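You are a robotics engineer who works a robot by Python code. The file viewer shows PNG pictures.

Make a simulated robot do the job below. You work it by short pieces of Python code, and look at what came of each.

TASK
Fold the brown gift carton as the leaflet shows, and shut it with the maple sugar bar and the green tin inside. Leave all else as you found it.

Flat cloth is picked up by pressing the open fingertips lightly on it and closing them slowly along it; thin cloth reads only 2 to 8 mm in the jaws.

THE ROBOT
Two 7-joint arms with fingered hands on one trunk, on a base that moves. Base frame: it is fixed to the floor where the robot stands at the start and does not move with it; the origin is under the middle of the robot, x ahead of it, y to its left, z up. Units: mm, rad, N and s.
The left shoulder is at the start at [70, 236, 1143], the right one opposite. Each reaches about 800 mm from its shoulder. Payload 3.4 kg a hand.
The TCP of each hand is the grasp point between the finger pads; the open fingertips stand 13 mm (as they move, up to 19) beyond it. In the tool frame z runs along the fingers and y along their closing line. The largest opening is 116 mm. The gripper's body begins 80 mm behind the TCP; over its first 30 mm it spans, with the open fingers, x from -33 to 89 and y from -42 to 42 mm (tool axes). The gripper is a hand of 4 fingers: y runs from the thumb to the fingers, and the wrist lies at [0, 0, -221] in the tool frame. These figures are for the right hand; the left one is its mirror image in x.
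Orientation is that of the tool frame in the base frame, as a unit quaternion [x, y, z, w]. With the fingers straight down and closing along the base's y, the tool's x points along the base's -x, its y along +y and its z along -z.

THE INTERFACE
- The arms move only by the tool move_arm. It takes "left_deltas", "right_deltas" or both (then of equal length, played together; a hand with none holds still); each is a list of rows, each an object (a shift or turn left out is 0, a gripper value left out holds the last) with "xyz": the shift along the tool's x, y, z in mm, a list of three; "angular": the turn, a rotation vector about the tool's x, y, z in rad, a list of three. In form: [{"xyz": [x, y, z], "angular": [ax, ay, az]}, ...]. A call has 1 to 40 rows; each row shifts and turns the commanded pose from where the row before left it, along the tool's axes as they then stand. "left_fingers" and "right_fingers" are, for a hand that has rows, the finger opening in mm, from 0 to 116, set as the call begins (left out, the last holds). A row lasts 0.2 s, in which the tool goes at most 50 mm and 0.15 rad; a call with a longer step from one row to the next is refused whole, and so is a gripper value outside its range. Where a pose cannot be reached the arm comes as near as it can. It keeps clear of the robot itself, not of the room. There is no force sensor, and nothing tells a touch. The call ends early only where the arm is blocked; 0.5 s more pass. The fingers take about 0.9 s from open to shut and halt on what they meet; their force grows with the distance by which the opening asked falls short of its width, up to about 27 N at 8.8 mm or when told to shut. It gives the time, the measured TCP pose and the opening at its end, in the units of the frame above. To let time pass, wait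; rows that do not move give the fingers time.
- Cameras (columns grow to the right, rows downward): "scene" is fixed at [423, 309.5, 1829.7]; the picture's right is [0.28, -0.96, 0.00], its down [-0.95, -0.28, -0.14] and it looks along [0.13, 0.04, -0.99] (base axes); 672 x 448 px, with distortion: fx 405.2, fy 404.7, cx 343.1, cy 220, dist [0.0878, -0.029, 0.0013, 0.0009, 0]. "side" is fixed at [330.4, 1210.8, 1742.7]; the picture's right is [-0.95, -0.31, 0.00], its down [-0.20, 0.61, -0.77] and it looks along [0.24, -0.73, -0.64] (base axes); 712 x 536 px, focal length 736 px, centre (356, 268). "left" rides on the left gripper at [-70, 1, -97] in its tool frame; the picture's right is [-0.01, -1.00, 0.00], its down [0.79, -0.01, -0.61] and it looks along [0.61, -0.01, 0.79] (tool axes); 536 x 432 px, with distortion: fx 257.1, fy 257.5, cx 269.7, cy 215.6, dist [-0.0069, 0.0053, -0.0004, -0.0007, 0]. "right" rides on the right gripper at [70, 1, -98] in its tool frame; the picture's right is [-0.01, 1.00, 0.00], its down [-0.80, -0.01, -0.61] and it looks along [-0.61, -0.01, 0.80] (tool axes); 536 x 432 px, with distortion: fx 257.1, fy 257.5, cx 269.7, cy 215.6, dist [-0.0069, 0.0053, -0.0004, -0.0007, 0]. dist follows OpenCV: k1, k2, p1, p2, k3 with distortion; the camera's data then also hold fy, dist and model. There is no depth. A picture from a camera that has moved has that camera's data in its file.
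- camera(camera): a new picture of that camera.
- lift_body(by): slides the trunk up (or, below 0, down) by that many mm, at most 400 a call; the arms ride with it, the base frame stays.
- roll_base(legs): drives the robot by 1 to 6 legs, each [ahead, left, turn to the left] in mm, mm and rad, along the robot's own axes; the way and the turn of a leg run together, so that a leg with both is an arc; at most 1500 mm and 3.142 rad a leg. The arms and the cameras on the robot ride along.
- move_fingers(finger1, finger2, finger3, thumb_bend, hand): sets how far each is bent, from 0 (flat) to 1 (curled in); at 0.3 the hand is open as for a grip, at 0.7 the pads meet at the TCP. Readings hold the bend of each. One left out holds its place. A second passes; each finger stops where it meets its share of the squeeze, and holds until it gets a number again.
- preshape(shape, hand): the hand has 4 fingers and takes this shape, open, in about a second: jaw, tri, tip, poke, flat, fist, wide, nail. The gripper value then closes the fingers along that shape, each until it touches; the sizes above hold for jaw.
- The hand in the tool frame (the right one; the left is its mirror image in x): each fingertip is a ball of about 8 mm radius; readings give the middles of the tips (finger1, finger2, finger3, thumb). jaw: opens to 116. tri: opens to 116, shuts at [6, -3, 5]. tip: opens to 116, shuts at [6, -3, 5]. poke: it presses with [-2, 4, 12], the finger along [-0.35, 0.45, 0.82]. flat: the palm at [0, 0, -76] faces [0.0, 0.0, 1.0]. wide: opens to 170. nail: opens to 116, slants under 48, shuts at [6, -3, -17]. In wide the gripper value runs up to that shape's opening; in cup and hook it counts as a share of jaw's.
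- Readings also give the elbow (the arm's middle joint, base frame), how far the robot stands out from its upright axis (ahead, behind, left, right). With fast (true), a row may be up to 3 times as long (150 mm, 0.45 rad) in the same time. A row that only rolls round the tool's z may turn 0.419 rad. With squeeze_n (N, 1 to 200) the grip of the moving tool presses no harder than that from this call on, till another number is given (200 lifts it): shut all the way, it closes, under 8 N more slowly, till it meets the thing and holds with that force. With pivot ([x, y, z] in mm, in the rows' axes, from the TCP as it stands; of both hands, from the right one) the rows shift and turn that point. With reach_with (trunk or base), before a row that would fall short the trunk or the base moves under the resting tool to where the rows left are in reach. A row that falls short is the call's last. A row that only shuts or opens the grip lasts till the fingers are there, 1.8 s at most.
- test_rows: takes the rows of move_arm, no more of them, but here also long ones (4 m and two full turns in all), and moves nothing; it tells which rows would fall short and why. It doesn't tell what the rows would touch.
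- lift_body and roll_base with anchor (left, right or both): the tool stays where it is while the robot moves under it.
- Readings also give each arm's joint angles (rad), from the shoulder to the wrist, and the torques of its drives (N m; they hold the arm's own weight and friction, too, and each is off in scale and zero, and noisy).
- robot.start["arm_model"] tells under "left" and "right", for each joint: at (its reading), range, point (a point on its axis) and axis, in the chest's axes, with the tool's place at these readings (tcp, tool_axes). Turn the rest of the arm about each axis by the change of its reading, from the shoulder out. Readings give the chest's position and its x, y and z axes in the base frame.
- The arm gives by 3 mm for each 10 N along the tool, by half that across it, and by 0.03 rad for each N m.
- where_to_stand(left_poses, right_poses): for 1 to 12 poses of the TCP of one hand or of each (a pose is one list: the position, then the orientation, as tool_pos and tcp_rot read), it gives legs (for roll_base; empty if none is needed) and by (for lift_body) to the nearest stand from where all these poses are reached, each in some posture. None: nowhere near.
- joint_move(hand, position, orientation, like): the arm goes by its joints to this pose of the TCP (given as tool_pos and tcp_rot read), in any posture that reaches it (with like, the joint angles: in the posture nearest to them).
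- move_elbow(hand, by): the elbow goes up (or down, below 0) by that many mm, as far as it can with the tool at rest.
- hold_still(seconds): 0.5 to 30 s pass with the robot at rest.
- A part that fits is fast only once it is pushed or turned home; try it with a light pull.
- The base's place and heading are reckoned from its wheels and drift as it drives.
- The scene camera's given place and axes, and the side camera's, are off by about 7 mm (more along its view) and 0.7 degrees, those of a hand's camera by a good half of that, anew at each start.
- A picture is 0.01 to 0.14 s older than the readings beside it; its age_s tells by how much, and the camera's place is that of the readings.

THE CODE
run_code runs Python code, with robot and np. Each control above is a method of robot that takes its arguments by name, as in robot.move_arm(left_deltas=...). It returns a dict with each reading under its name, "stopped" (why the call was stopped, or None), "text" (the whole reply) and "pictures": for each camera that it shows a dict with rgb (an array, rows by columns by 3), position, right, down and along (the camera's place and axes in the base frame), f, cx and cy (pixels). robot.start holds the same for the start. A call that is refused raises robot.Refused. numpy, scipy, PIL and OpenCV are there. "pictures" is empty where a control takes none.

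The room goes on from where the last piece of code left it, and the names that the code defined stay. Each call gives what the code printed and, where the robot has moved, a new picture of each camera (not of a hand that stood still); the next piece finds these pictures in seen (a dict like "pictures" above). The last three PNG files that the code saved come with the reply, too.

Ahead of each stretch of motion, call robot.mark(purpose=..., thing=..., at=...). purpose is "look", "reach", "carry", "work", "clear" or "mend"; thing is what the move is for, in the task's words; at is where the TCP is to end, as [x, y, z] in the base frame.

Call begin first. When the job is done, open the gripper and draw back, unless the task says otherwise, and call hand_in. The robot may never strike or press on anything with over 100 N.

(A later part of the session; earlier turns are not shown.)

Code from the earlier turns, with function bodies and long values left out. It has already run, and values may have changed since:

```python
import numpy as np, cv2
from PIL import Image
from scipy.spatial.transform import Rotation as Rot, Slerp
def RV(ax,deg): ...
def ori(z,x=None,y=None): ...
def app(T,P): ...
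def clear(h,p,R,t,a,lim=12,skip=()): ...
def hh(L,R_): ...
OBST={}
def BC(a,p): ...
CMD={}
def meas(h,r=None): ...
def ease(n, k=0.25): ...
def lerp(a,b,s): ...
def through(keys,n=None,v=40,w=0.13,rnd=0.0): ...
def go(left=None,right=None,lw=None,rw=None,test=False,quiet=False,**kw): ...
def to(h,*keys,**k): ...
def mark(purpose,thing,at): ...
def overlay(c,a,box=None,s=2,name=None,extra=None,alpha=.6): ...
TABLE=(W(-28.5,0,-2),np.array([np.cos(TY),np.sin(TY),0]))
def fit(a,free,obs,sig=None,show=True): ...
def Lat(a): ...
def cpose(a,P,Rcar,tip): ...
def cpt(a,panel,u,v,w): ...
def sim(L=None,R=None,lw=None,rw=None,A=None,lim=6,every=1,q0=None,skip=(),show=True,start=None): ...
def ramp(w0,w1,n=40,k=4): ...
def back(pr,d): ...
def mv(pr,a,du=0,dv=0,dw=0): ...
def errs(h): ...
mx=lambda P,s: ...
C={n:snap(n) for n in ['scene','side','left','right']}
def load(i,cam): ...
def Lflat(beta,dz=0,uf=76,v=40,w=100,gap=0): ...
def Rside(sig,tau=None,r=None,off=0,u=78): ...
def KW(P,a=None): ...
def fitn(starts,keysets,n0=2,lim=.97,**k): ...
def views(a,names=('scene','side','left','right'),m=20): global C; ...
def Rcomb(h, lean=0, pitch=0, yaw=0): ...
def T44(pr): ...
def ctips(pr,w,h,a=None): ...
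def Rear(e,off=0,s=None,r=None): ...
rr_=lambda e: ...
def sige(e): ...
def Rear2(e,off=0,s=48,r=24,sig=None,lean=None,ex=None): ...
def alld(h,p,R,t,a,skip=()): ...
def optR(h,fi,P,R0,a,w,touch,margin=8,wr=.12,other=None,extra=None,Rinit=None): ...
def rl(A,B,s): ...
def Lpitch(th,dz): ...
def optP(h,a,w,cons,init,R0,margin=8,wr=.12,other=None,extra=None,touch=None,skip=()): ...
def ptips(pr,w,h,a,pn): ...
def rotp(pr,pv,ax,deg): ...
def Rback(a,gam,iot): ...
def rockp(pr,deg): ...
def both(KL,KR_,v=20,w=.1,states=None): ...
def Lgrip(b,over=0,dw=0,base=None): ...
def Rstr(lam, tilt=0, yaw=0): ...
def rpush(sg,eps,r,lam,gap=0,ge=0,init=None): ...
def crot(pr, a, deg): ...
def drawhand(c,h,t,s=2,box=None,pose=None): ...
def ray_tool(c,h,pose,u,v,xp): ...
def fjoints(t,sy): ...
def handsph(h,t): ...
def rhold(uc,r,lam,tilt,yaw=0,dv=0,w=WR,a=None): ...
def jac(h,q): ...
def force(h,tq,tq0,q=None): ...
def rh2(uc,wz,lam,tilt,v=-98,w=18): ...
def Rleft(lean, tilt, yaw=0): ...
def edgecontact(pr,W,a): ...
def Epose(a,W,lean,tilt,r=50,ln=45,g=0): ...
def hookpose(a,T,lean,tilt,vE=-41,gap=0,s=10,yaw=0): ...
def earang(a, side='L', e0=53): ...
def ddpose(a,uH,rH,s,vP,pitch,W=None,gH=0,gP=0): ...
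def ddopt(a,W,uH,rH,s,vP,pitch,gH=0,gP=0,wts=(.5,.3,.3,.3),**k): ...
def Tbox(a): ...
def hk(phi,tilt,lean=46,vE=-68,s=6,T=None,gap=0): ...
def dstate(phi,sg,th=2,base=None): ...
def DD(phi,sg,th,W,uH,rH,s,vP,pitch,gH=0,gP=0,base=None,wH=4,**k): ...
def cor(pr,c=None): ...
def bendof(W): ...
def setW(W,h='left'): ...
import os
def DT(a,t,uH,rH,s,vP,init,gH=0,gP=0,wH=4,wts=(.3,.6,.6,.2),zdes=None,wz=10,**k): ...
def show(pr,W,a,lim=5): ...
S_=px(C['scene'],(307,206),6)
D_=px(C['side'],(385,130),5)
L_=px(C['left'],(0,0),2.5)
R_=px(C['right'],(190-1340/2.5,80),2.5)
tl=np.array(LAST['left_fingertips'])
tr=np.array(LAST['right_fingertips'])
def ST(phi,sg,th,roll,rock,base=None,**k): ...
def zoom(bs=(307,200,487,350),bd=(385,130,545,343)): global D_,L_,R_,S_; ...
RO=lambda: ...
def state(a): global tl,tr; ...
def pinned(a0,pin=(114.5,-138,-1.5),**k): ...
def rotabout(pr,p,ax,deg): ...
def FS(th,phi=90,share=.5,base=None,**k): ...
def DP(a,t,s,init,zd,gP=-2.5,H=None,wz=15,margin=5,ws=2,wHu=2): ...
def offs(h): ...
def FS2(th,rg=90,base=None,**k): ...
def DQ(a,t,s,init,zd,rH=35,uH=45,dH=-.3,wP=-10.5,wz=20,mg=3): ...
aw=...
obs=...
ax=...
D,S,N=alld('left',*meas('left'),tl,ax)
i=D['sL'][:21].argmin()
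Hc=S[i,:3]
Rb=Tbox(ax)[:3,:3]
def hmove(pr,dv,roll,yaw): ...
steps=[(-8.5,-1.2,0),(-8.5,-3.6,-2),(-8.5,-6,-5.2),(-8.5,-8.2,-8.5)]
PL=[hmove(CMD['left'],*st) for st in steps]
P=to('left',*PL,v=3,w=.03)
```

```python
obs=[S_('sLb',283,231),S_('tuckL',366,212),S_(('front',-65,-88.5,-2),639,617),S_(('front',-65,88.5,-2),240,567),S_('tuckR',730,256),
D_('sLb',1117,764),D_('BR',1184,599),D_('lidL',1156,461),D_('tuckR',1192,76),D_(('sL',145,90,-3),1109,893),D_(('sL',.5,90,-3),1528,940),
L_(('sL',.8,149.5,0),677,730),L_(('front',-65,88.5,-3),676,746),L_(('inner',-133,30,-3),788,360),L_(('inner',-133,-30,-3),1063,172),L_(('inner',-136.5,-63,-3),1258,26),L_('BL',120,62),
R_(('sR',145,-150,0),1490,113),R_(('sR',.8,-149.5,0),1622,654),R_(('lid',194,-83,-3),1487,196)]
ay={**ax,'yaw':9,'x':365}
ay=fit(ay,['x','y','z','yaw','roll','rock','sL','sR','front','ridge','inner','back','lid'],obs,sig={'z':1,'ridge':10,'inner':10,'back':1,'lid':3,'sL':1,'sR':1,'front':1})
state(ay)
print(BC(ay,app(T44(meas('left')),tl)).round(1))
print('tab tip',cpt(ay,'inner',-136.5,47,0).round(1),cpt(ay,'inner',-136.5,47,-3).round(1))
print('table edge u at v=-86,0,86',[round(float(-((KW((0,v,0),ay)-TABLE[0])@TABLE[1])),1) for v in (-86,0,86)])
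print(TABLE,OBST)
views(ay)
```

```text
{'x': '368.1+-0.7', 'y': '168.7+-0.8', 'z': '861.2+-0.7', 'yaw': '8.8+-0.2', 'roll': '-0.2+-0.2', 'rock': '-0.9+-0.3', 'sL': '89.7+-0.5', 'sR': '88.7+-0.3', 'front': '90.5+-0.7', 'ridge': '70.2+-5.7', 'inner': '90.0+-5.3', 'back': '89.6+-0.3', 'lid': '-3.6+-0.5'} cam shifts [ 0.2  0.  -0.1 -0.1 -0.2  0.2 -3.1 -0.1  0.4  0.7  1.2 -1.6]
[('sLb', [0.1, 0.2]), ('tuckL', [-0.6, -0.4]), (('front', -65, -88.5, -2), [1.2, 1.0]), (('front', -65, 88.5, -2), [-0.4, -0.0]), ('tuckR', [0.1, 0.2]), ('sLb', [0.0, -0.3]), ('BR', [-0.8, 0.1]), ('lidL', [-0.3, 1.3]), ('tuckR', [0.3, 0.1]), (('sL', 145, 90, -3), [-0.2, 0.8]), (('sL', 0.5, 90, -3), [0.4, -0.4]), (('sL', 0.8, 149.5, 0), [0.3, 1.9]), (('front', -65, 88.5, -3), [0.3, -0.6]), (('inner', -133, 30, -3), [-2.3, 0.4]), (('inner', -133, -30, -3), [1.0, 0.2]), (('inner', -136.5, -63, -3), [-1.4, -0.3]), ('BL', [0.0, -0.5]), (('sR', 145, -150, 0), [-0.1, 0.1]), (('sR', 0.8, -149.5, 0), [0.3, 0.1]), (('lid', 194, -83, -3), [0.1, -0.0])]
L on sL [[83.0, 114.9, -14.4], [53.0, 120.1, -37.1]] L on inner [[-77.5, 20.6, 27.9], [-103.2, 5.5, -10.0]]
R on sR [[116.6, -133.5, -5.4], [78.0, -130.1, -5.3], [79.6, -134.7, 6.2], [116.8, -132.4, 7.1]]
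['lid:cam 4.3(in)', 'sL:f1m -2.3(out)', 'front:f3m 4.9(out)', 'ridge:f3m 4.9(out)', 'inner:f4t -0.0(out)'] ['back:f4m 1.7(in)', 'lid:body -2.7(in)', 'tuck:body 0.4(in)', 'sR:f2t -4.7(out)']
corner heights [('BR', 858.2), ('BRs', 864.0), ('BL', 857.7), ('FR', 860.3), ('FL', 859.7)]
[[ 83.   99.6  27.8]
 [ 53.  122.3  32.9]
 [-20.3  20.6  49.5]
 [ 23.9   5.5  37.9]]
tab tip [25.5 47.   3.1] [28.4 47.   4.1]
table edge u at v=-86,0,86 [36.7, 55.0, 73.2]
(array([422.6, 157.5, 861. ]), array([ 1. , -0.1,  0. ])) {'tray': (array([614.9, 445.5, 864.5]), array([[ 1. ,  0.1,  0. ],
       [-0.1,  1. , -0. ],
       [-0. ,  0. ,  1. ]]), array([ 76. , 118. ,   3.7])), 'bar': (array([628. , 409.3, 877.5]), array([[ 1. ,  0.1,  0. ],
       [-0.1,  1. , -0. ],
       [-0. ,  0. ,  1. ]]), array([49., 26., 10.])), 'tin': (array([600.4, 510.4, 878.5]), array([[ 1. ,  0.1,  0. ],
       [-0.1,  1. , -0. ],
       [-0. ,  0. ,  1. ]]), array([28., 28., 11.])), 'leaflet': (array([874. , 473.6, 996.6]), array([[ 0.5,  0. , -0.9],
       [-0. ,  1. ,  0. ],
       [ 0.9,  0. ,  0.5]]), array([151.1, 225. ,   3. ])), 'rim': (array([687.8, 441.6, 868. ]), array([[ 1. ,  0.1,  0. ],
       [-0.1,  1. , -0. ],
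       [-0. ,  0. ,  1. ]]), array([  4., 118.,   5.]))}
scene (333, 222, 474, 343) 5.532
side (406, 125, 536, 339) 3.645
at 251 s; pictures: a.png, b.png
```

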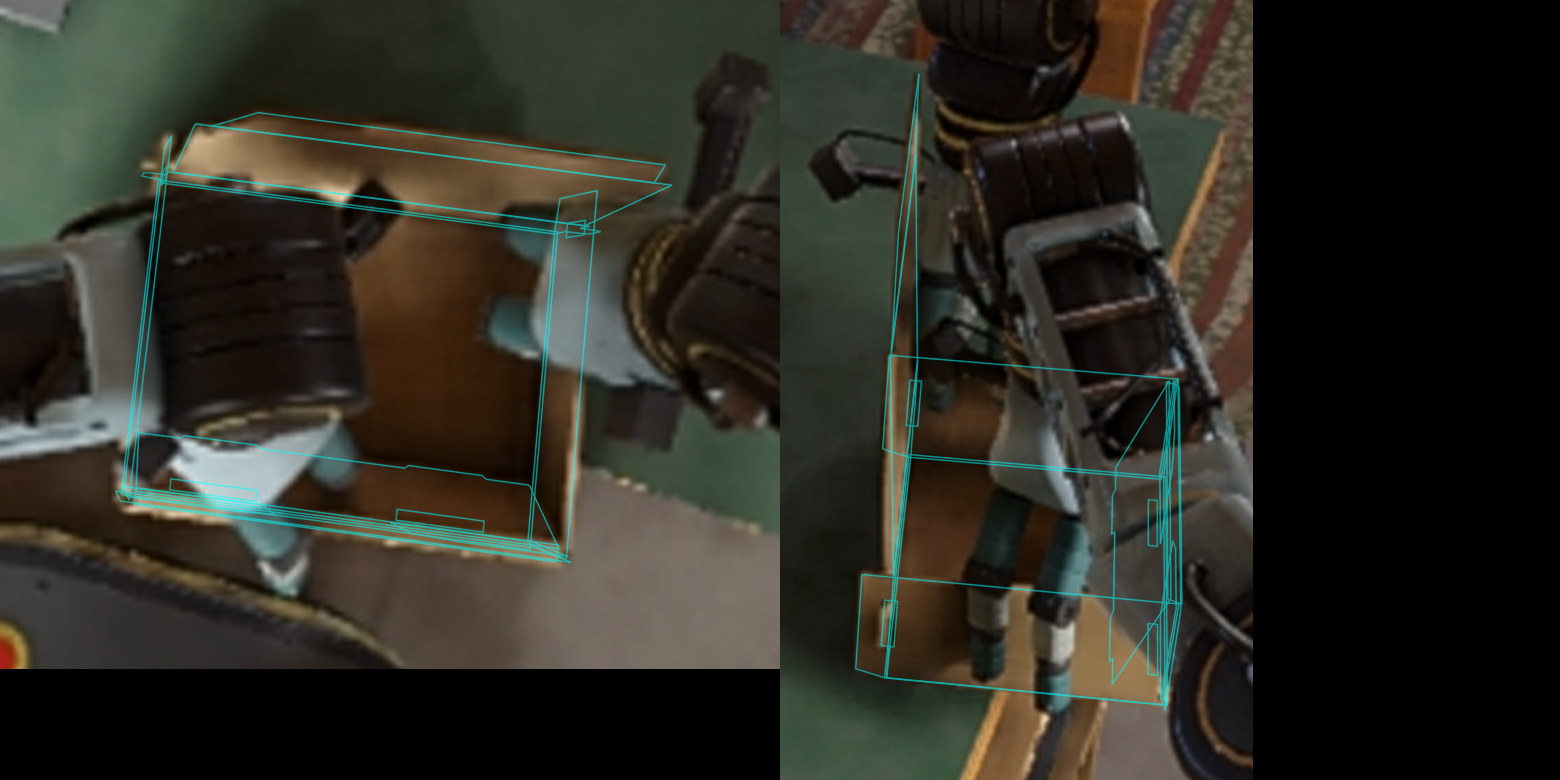

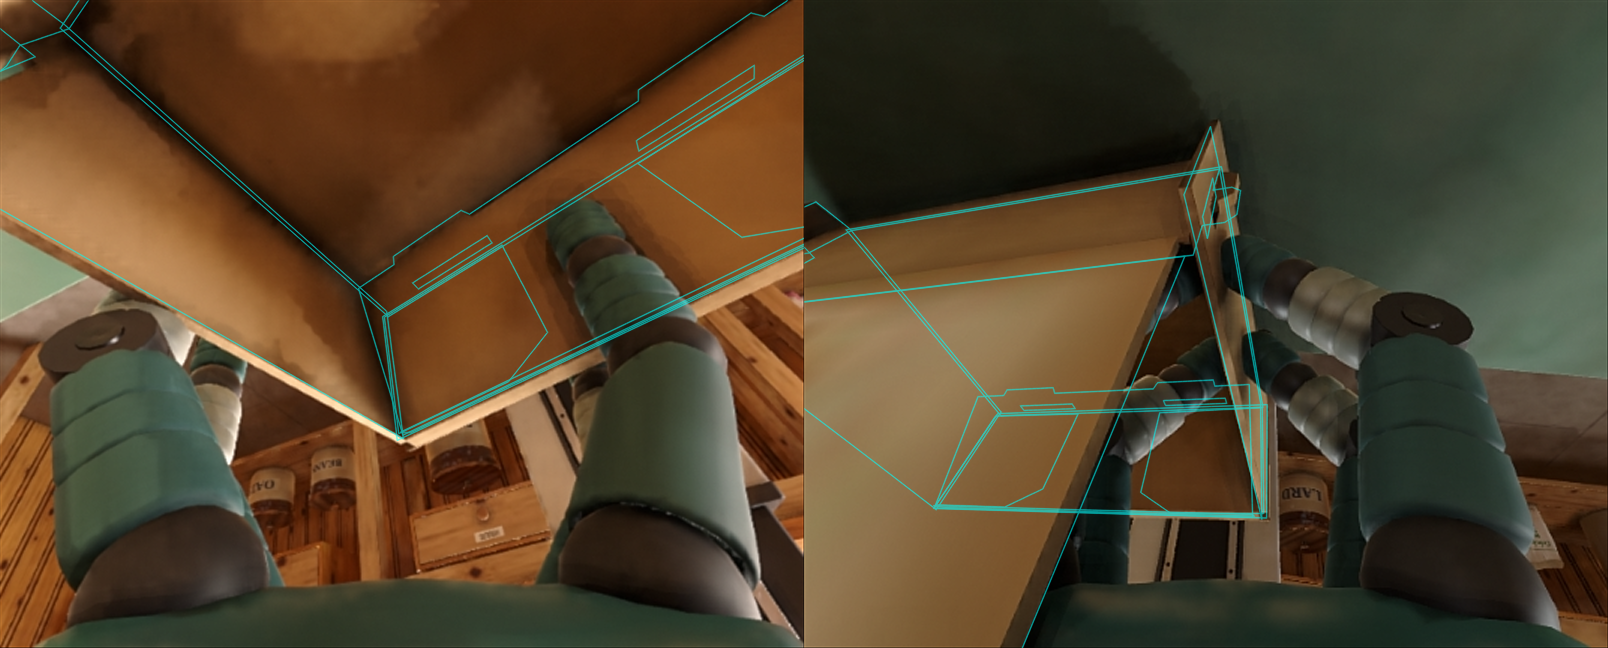

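```python
pinW=KW((97,-87,0),ay)
def boxat(yaw,d,base=None,**k):
    b={**(base or ay),'yaw':yaw,'rock':0,'roll':0,**k};e=pinW+np.array(d,float)-KW((97,-87,0),b);b['x']+=e[0];b['y']+=e[1];return b
az=boxat(2,(3.8+68,1.8-12,0),ridge=85,inner=74);print({k:round(float(az[k]),1) for k in 'xyz'},[round(float(-((KW((0,v,0),az)-TABLE[0])@TABLE[1])),1) for v in (-86,86)])
def rel(pr,a): B=Tbox(a);return BC(a,pr[0]),B[:3,:3].T@pr[1]
def unrel(q,a): B=Tbox(a);return app(B,q[0]),B[:3,:3]@q[1]
# left fork pose in the carton frame
def fork(a,s,v,psi,tilt,lean=0):
    R=RV((1,0,0),-lean)@RV((0,1,0),tilt)@RV((0,0,1),-psi)@ori((0,0,-1),y=(0,1,0))
    return cpose(a,cpt(a,'inner',-72-s,v,-10),R,tl[3])
for psi,tilt in [(20,8),(20,6),(25,8),(15,6)]:
    pr=fork(az,40,35,psi,tilt,4);print(psi,tilt,clear('left',*pr,tl,az,8),BC(az,app(T44(pr),tl)).round(0).tolist())
# right pinch pose
def rpinch(a,u,v,w,lean=0,tilt=0):
    R=RV((1,0,0),lean)@RV((0,1,0),tilt)@ori((0,0,-1),y=(-1,0,0));return cpose(a,(u,v,w),R,(0,0,5))
Lf=fork(az,40,35,20,8,4)
for v,lean in [(-45,0),(-40,0),(-45,5)]:
    pr=rpinch(az,9,v,20,lean);print(v,lean,clear('right',*pr,50,az,8),hh((*Lf,tl),(*pr,50)))
q=sim(L=[Lf],R=[rpinch(az,9,-45,20)],lw=tl,rw=50,A=az)
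```

```text
{'x': 449.1, 'y': 170.9, 'z': 861.2} [-33.9, -17.5]
20 8 ['eL:f3m 4.2(out)', 'front:f3m 2.1(out)', 'ridge:f3m 2.1(out)', 'inner:f4t 0.0(out)'] [[59.0, 142.0, 20.0], [24.0, 155.0, 24.0], [-19.0, 37.0, 38.0], [28.0, 35.0, 28.0]]
20 6 ['eL:f3m 5.2(out)', 'front:f3m 3.1(out)', 'ridge:f3m 3.1(out)', 'inner:f4t 0.0(out)'] [[59.0, 142.0, 21.0], [23.0, 155.0, 23.0], [-19.0, 37.0, 36.0], [28.0, 35.0, 28.0]]
25 8 ['eL:f3m 3.5(out)', 'front:f3m 1.4(out)', 'ridge:f3m 1.4(out)', 'inner:f4t 0.0(out)'] [[68.0, 139.0, 19.0], [34.0, 155.0, 22.0], [-19.0, 41.0, 38.0], [28.0, 35.0, 28.0]]
15 6 ['eL:f3m 5.9(out)', 'front:f3m 3.5(out)', 'ridge:f3m 3.5(out)', 'inner:f4t 0.0(out)'] [[50.0, 144.0, 22.0], [13.0, 154.0, 25.0], [-19.0, 33.0, 37.0], [28.0, 35.0, 28.0]]
-45 0 [] (39.7, 'wrist', 'wrist')
-40 0 [] (34.9, 'wrist', 'wrist')
-45 5 ['sR:f4p 7.6(in)'] (47.0, 'f4t', 'f3t')
 0 L q[0.8 0.6 -1.1 1.7 1.1 -1.7 2.2] ['eL:f3m 4.2(out)', 'front:f3m 2.1(out)', 'ridge:f3m 2.1(out)', 'inner:f4t 0.0(out)'] R q[1.3 0.3 -1.8 1.6 -1.8 1.3 1.3] []
at 251 s; pictures: none, as the robot has not moved
```

```python
r0=rel(meas('left'),ay);r1=rel(Lf,az)
n=14;E=ease(n);PLs=[];PRs=[];As=[]
dL=CMD['left'][0]-meas('left')[0];dRot=Rot.from_matrix(CMD['left'][1]@meas('left')[1].T).as_rotvec()
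sm=lambda x:(lambda c:c*c*(3-2*c))(np.clip(x,0,1))
for i in range(n):
    t=(i+1)/n;e1=sm(t/.4);e2=sm((t-.2)/.8);e3=sm((t-.05)/.75)
    d=np.array([3.8,1.8,0])*e1+np.array([68,-12,0])*e2
    b=boxat(8.8+(2-8.8)*sm(t/.55),d,ridge=85,inner=74)
    p,R=unrel(lerp(r0,r1,e3),b);PLs.append((p+dL*(1-e1),Rot.from_rotvec(dRot*(1-e1)).as_matrix()@R))
    PRs.append((CMD['right'][0]+np.array([68,-12,0])*e2+[0,0,3.5*sm(t/.3)],CMD['right'][1]));As.append(b)
sim(L=PLs,R=PRs,lw=tl,rw=tr,A=As,lim=2,skip=('sR','lid','tuck','back'))
r=go(left=PLs,right=PRs,test=True)
```

```text
0 L q[0.7 0.6 -1.2 1.9 1.1 -1.7 2.2] ['sL:f1m -4.6(out)', 'inner:f4t -7.1(out)'] R q[1.4 0.4 -1.8 1.6 -1.6 1.2 -0.3] []
 1 L q[0.7 0.6 -1.1 1.9 1.1 -1.7 2.2] ['sL:f1m -2.4(out)', 'inner:f4t -5.6(out)'] R q[1.4 0.4 -1.8 1.6 -1.6 1.2 -0.3] []
 2 L q[0.7 0.6 -1.1 1.9 1.1 -1.7 2.2] ['sL:f1m 1.7(out)', 'inner:f4t -3.7(out)'] R q[1.4 0.4 -1.8 1.6 -1.6 1.2 -0.3] []
 3 L q[0.7 0.6 -1.1 1.9 1.1 -1.7 2.2] ['inner:f4t -1.8(out)'] R q[1.4 0.4 -1.8 1.6 -1.6 1.2 -0.3] []
 4 L q[0.7 0.6 -1.1 1.9 1.1 -1.7 2.2] ['inner:f4t -0.5(out)'] R q[1.4 0.4 -1.8 1.6 -1.6 1.2 -0.4] []
 5 L q[0.7 0.6 -1.1 1.9 1.1 -1.7 2.2] ['inner:f4t -0.2(out)'] R q[1.4 0.4 -1.8 1.5 -1.6 1.2 -0.4] []
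 6 L q[0.7 0.6 -1.1 1.8 1.1 -1.7 2.2] ['inner:f4t -0.2(out)'] R q[1.4 0.4 -1.8 1.5 -1.6 1.2 -0.4] []
 7 L q[0.7 0.6 -1.1 1.8 1.1 -1.7 2.2] ['inner:f4t -0.1(out)'] R q[1.4 0.4 -1.8 1.5 -1.6 1.2 -0.5] []
 8 L q[0.8 0.6 -1.1 1.8 1.1 -1.7 2.2] ['inner:f4t -0.1(out)'] R q[1.4 0.4 -1.8 1.4 -1.6 1.2 -0.5] []
 9 L q[0.8 0.6 -1.1 1.8 1.1 -1.7 2.2] ['inner:f4t -0.0(out)'] R q[1.4 0.4 -1.8 1.4 -1.6 1.2 -0.5] []
10 L q[0.8 0.6 -1.1 1.7 1.1 -1.7 2.2] ['inner:f4t -0.0(out)'] R q[1.4 0.4 -1.8 1.3 -1.6 1.2 -0.5] []
11 L q[0.8 0.6 -1.1 1.7 1.1 -1.7 2.2] ['inner:f4t 0.0(out)'] R q[1.4 0.3 -1.8 1.3 -1.5 1.2 -0.6] []
12 L q[0.8 0.6 -1.1 1.7 1.1 -1.7 2.2] ['inner:f4t 0.0(out)'] R q[1.4 0.3 -1.8 1.3 -1.5 1.2 -0.6] []
13 L q[0.8 0.6 -1.1 1.7 1.1 -1.7 2.2] ['inner:f4t 0.0(out)'] R q[1.4 0.3 -1.8 1.3 -1.5 1.2 -0.6] []
14 rows: every row is in reach
left fingertips at the last pose, as now bent (base frame): [[502.0, 314.0, 880.0], [466.0, 326.0, 884.0], [428.0, 207.0, 898.0], [474.0, 207.0, 889.0]]
right fingertips at the last pose, as now bent (base frame): [[569.0, 85.0, 907.0], [531.0, 80.0, 906.0], [531.0, 93.0, 910.0], [569.0, 97.0, 908.0]]
at 251 s; pictures: scene, side
```

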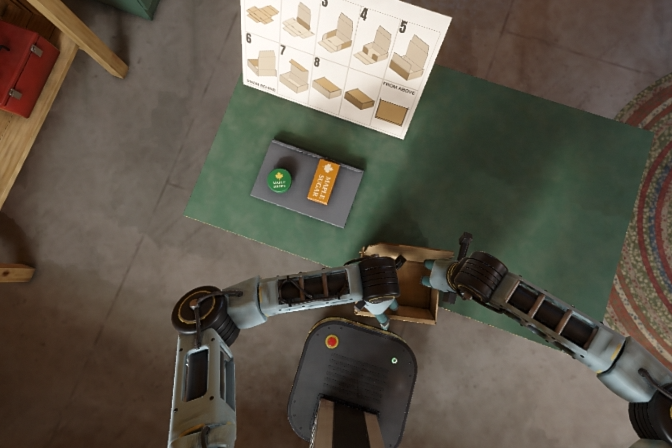

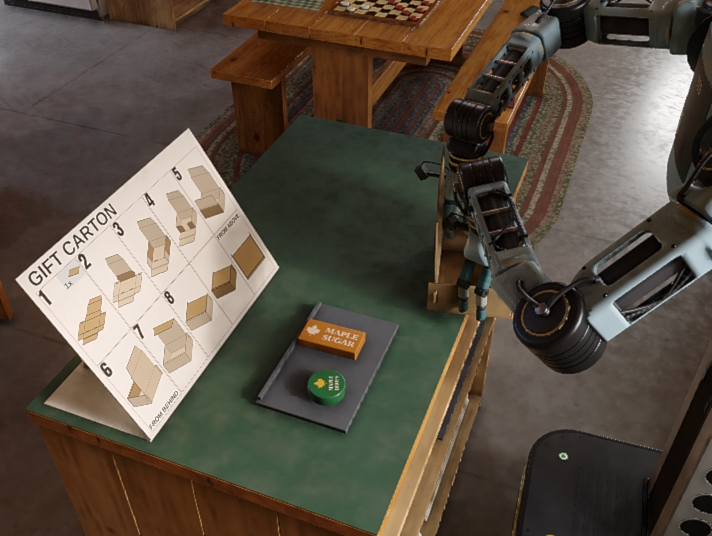

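```python
mark('carry','brown gift carton',PRs[-1][0])
go(left=PLs,right=PRs)
views(az);os.rename('b.png','c.png');zoom((307,170,487,320),(345,120,505,333))
```

```text
t 254.6 stopped None
left [465.6 258.8 893.9] err (array([-1.28, -2.17, -0.67]), array([-0.27,  0.08,  0.17])) w 111.9 q [0.782, 0.553, -1.075, 1.684, 1.08, -1.663, 2.203] tq [10.04, 0.99, 4.42, 4.54, 0.22, -0.27, 0.02] 
   tips [[-19.1, 65.1, 5.5], [19.5, 63.6, 4.7], [19.4, -62.9, 4.5], [-26.4, -47.0, 8.9]] bend [0.31, 0.32, 0.32, 0.32] elbow [293.0, 506.8, 1108.7]
right [550.2  92.2 911.2] err (array([-0.31, -0.96,  2.79]), array([-0.2 , -0.17,  0.23])) w 5.6 q [1.412, 0.353, -1.791, 1.306, -1.548, 1.206, -0.583] tq [15.35, 0.99, 6.64, 0.04, -0.3, -0.3, 0.13] 
   tips [[18.8, 8.3, 1.6], [-19.2, 12.5, 3.3], [-19.1, -0.9, 2.1], [19.5, -3.8, 2.3]] bend [0.71, 0.68, 0.74, 0.76] elbow [372.2, -153.6, 1223.1]
scene (342, 179, 491, 311) 5.235
side (357, 113, 497, 330) 3.594
at 255 s; pictures: scene, right, left, side, c.png, a.png, b.png
```

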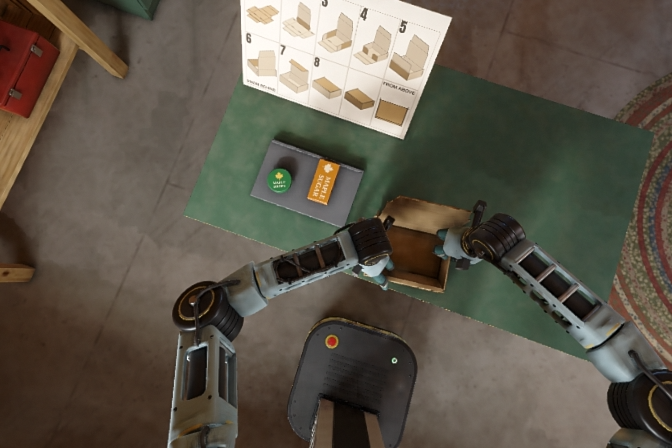

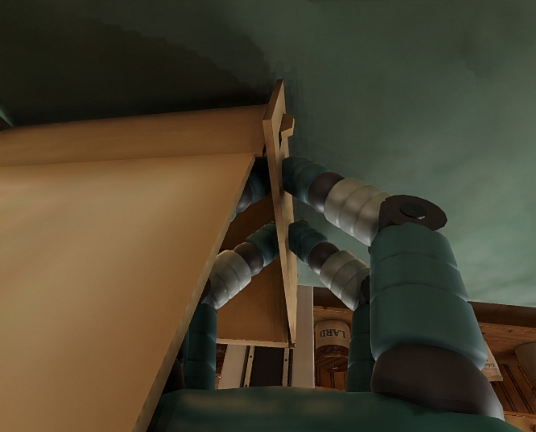

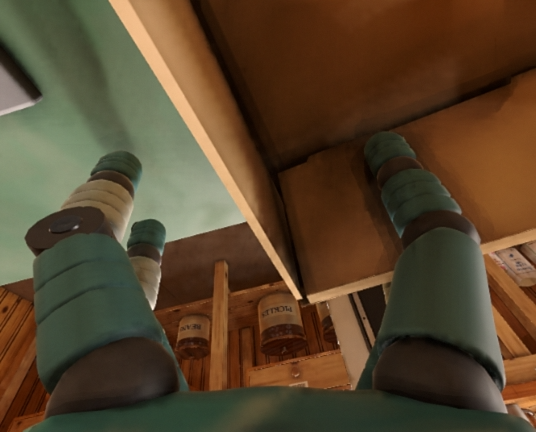

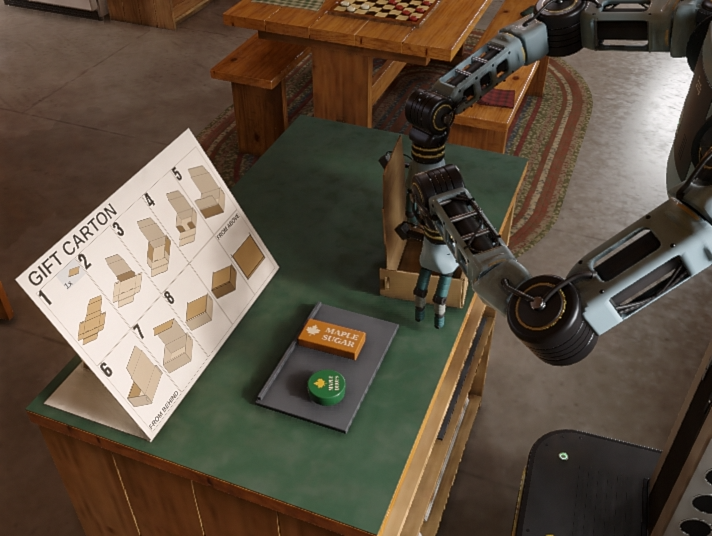

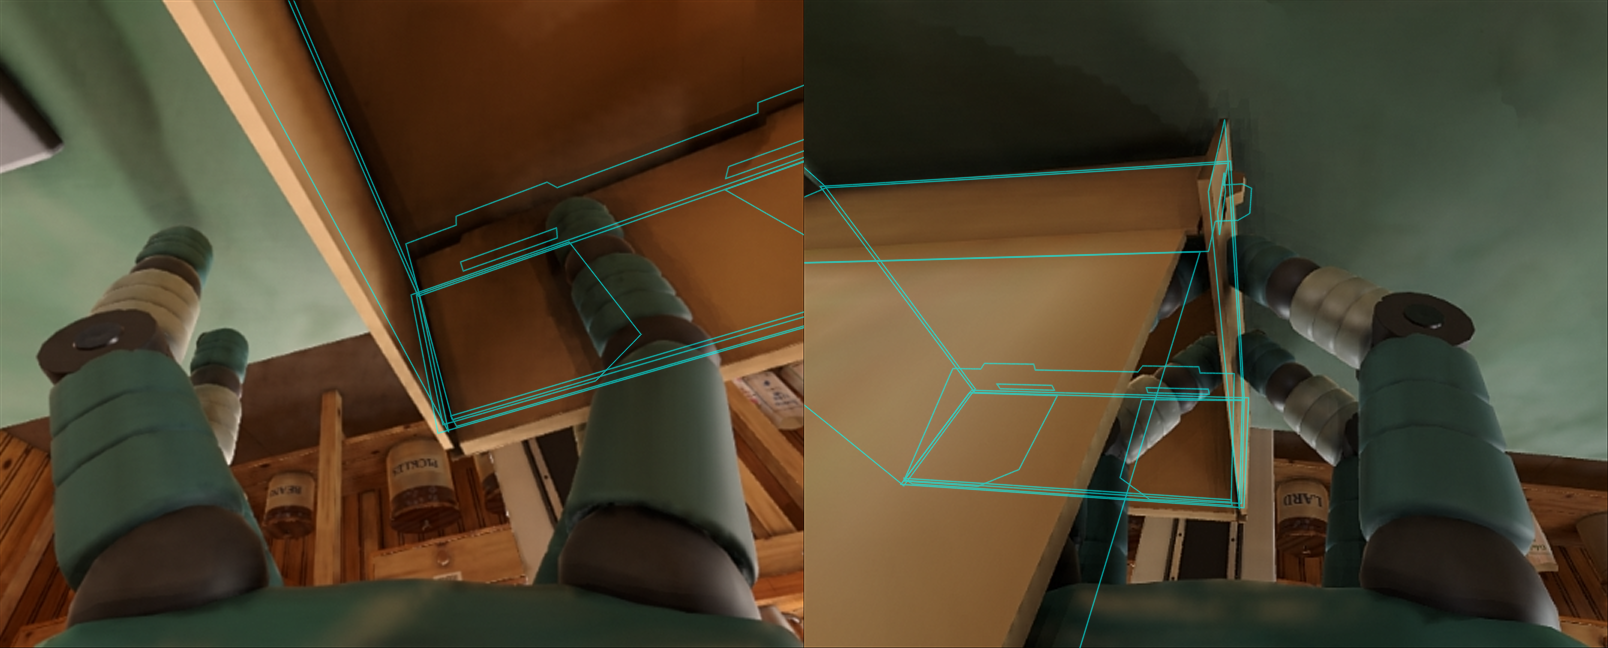

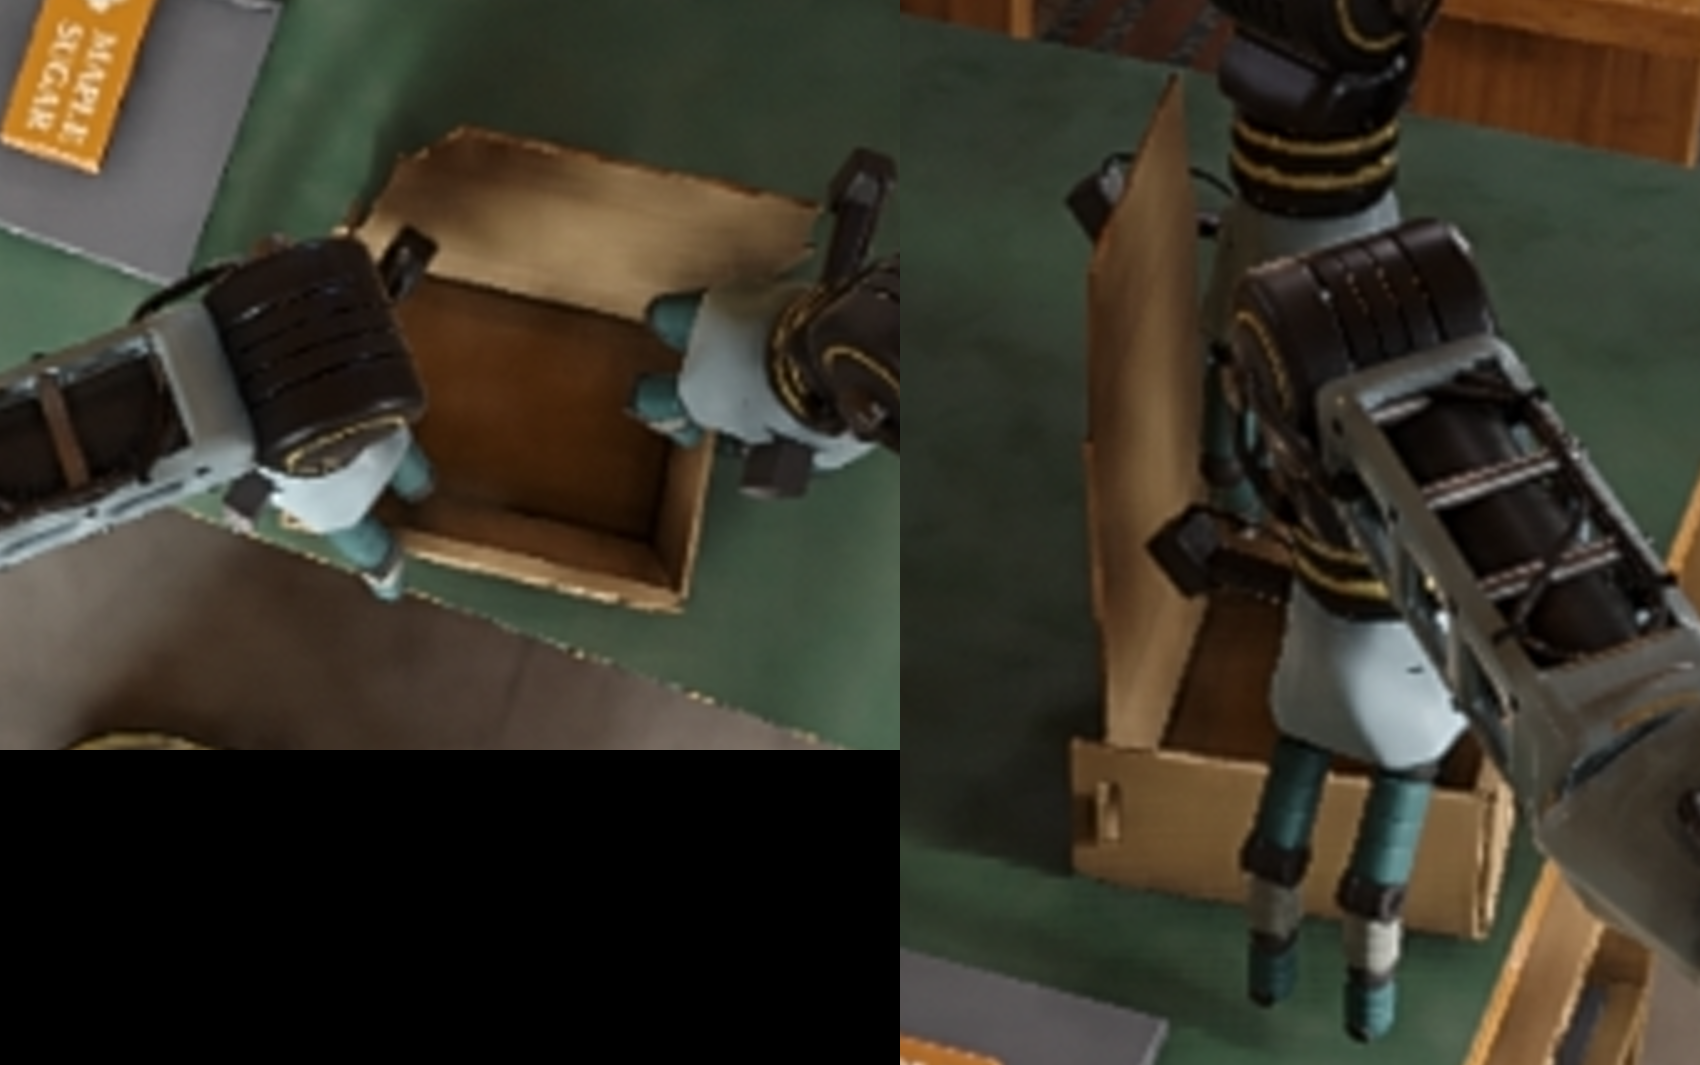

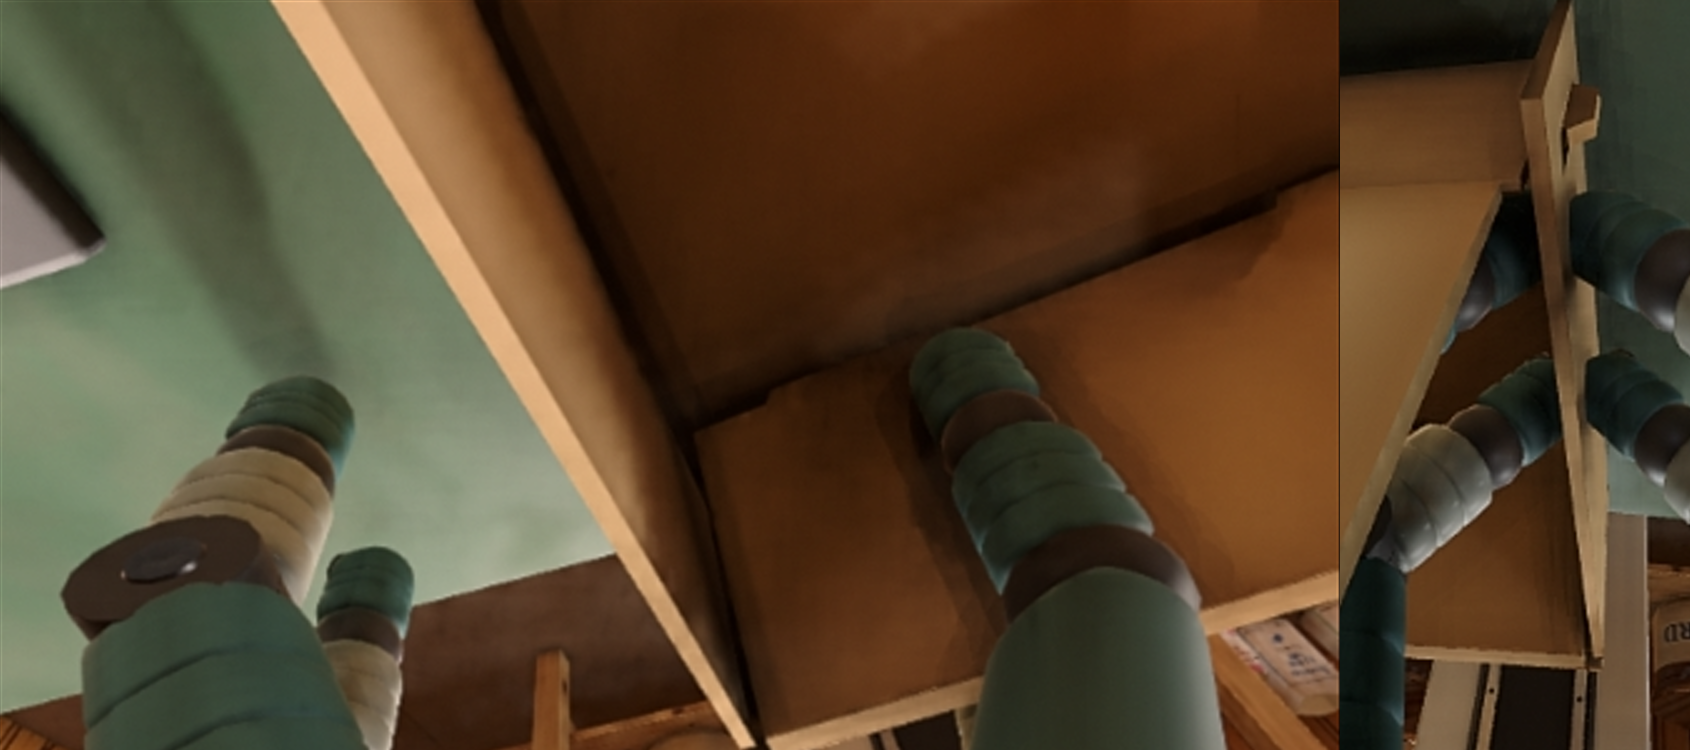

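```python
obs=[S_('tuckL',463,127),S_(('front',-65,-88.5,-2),682,611),S_(('front',-65,88.5,-2),280,522),S_('tuckR',820,209),S_('lidL',402,155),
D_('sLb',1072,741),D_('lidL',1085,445),D_('tuckL',1090,266),D_('tuckR',1175,74),D_(('sL',145,90,-3),1071,868),D_(('front',-2,88.5,-3),1486,938),
L_(('sL',.8,149.5,-3),740,747),L_(('inner',-133,82,-3),696,433),L_(('inner',-133,64,-3),766,404),L_(('inner',-133,-30,-3),1276,207),
R_(('sR',145,-150,0),1521,100),R_(('sR',.8,-149.5,0),1591,657),R_(('lid',194,-83,-3),1504,184)]
az=fit(az,['x','y','z','yaw','roll','rock','sL','sR','front','ridge','inner','back','lid'],obs,sig={'z':1,'ridge':6,'inner':10,'back':1,'lid':3,'sL':3,'sR':1,'front':1.5})
state(az)
print(BC(az,app(T44(meas('left')),tl)).round(1))
Rb=Tbox(az)[:3,:3]
c=meas('right')
k1=mv(c,az,-3,-9,2);k2=mv(c,az,-8,-14,40)
pin_=rpinch(az,10,-44,19)
k3=rotabout(mv(k2,az,-25,10,8),mv(k2,az,-25,10,8)[0],(0,0,1),-35)
k4=mv(pin_,az,6,-3,68);k5=mv(pin_,az,1,0,40)
P=through([CMD['right'],k1,k2,k3,k4,k5,pin_],v=22,w=.15,rnd=.7)
P=[CMD['right']]*2+P
sim(R=P,lw=tl,rw=[tr,12,25,38,48,52],A=az,lim=6,start={'left':meas('left'),'right':CMD['right']});
```

```text
{'x': '447.0+-0.7', 'y': '170.4+-0.8', 'z': '861.0+-0.8', 'yaw': '3.2+-0.2', 'roll': '0.2+-0.2', 'rock': '-2.0+-0.4', 'sL': '89.2+-0.8', 'sR': '88.3+-0.2', 'front': '89.5+-1.0', 'ridge': '85.0+-4.5', 'inner': '78.4+-4.1', 'back': '89.5+-0.3', 'lid': '-3.7+-0.5'} cam shifts [-0.2  0.2 -0.1  0.1 -0.1  0.1  0.2 -0.7 -0.3  0.2  0.2 -0.2]
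[('tuckL', [0.0, 0.3]), (('front', -65, -88.5, -2), [0.3, 0.4]), (('front', -65, 88.5, -2), [1.3, -0.4]), ('tuckR', [0.3, -0.2]), ('lidL', [-0.6, -0.4]), ('sLb', [-0.4, -0.5]), ('lidL', [-0.3, -0.4]), ('tuckL', [0.1, 1.1]), ('tuckR', [0.3, -0.6]), (('sL', 145, 90, -3), [-0.0, 0.8]), (('front', -2, 88.5, -3), [0.5, 1.1]), (('sL', 0.8, 149.5, -3), [-0.0, 0.1]), (('inner', -133, 82, -3), [-2.8, 0.3]), (('inner', -133, 64, -3), [2.5, -0.9]), (('inner', -133, -30, -3), [-0.1, 0.2]), (('sR', 145, -150, 0), [-0.2, -0.0]), (('sR', 0.8, -149.5, 0), [0.3, -0.0]), (('lid', 194, -83, -3), [0.1, 0.0])]
L on sL [[62.8, 102.5, -55.0], [26.6, 106.4, -67.8]] L on inner [[-94.2, 35.8, 30.0], [-117.2, 33.4, -12.9]]
R on sR [[114.9, -133.6, -7.0], [76.6, -132.0, -7.5], [78.0, -134.2, 5.7], [116.7, -133.7, 5.0]]
['eL:f3m 3.2(out)', 'front:f3m 0.0(out)', 'ridge:f3m 0.0(out)', 'inner:f4t 2.9(out)', 'TABLE:f1t 9.7'] ['back:f4m 3.4(in)', 'lid:f4p 1.8(in)', 'tuck:body 5.8(in)', 'sR:f1t -3.0(out)']
corner heights [('BR', 858.0), ('BRs', 863.5), ('BL', 858.5), ('FR', 862.6), ('FL', 863.1)]
[[ 62.8 140.3  14.7]
 [ 26.6 153.1  18.5]
 [-18.7  35.8  32.3]
 [ 29.   33.4  22.9]]
 0 R q[1.4 0.3 -1.8 1.3 -1.5 1.2 -0.6] ['back:f4m 2.6(in)', 'lid:f4p 0.9(in)', 'tuck:wrist 4.8(in)', 'sR:f1t -3.8(out)']
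 1 R q[1.4 0.3 -1.8 1.3 -1.5 1.2 -0.6] ['back:f4m 2.3(in)', 'lid:f4p 1.0(in)', 'tuck:wrist 4.8(in)', 'sR:f2t -2.0(out)']
 2 R q[1.4 0.4 -1.8 1.3 -1.5 1.2 -0.6] ['back:f4m 4.1(in)', 'lid:f4p 2.8(in)']
 3 R q[1.4 0.4 -1.8 1.3 -1.5 1.2 -0.6] ['lid:f4p 5.7(in)']
 4 R q[1.5 0.4 -1.8 1.4 -1.5 1.2 -0.6] []
 5 R q[1.5 0.4 -1.8 1.4 -1.5 1.3 -0.5] []
 6 R q[1.5 0.5 -1.8 1.5 -1.5 1.2 -0.3] []
 7 R q[1.5 0.5 -1.8 1.5 -1.6 1.2 -0.1] []
 8 R q[1.5 0.5 -1.8 1.6 -1.6 1.2 0.1] []
 9 R q[1.5 0.5 -1.8 1.6 -1.6 1.2 0.3] []
10 R q[1.5 0.5 -1.8 1.6 -1.6 1.2 0.5] []
11 R q[1.5 0.4 -1.8 1.6 -1.6 1.3 0.7] []
12 R q[1.5 0.4 -1.8 1.7 -1.6 1.3 0.8] []
13 R q[1.5 0.4 -1.8 1.7 -1.6 1.3 1.0] []
14 R q[1.5 0.4 -1.8 1.7 -1.6 1.3 1.2] []
15 R q[1.5 0.3 -1.8 1.6 -1.6 1.3 1.3] []
16 R q[1.5 0.3 -1.8 1.6 -1.7 1.3 1.3] []
17 R q[1.4 0.3 -1.9 1.6 -1.7 1.3 1.3] []
18 R q[1.4 0.3 -1.9 1.6 -1.7 1.2 1.3] []
19 R q[1.4 0.3 -1.9 1.6 -1.7 1.2 1.3] []
at 255 s; pictures: none, as the robot has not moved
```

```python
P=[CMD['right']]*2+through([CMD['right'],k1,k2,k3,k4],v=22,w=.15,rnd=.7)
r=go(right=P,test=True)
mark('reach','front wall and inner panel of the carton',P[-1][0])
go(right=P,rw=52)
views(az);os.rename('b.png','c.png');zoom((307,170,487,320),(345,120,505,333))
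Image.fromarray(overlay(C['right'],None,(100,60,436,330),4)).save('b.png')
```

```text
17 rows: every row is in reach
right fingertips at the last pose, as now bent (base frame): [[462.0, 104.0, 957.0], [456.0, 142.0, 956.0], [469.0, 143.0, 957.0], [474.0, 105.0, 957.0]]
t 259.4 stopped None
left [465.8 258.7 893.9] err (array([-1.08, -2.27, -0.67]), array([-0.07, -0.08,  0.04])) w 111.3 q [0.784, 0.553, -1.073, 1.689, 1.082, -1.669, 2.204] tq [11.21, 0.69, 5.06, 4.36, 0.22, -0.11, 0.04] 
   tips [[-19.1, 65.1, 5.5], [19.5, 63.6, 4.7], [19.4, -62.9, 4.5], [-26.4, -47.0, 8.9]] bend [0.31, 0.32, 0.32, 0.33] elbow [292.7, 506.6, 1106.2]
right [468.5 123.9 957.9] err (array([-0.46, -0.35,  0.82]), array([ 0.05, -0.08, -0.1 ])) w 51.8 q [1.543, 0.356, -1.812, 1.682, -1.593, 1.33, 1.274] tq [13.68, 0.09, 7.52, 0.89, -0.11, -0.03, 0.04] 
   tips [[18.9, 33.5, 5.5], [-18.7, 33.7, 3.7], [-19.4, -32.7, 4.3], [19.9, -33.8, 3.9]] bend [0.53, 0.52, 0.53, 0.52] elbow [372.5, -155.8, 1254.8]
scene (342, 175, 491, 311) 5.235
side (359, 114, 497, 328) 3.645
at 259 s; pictures: scene, right, side, c.png, a.png, b.png
```

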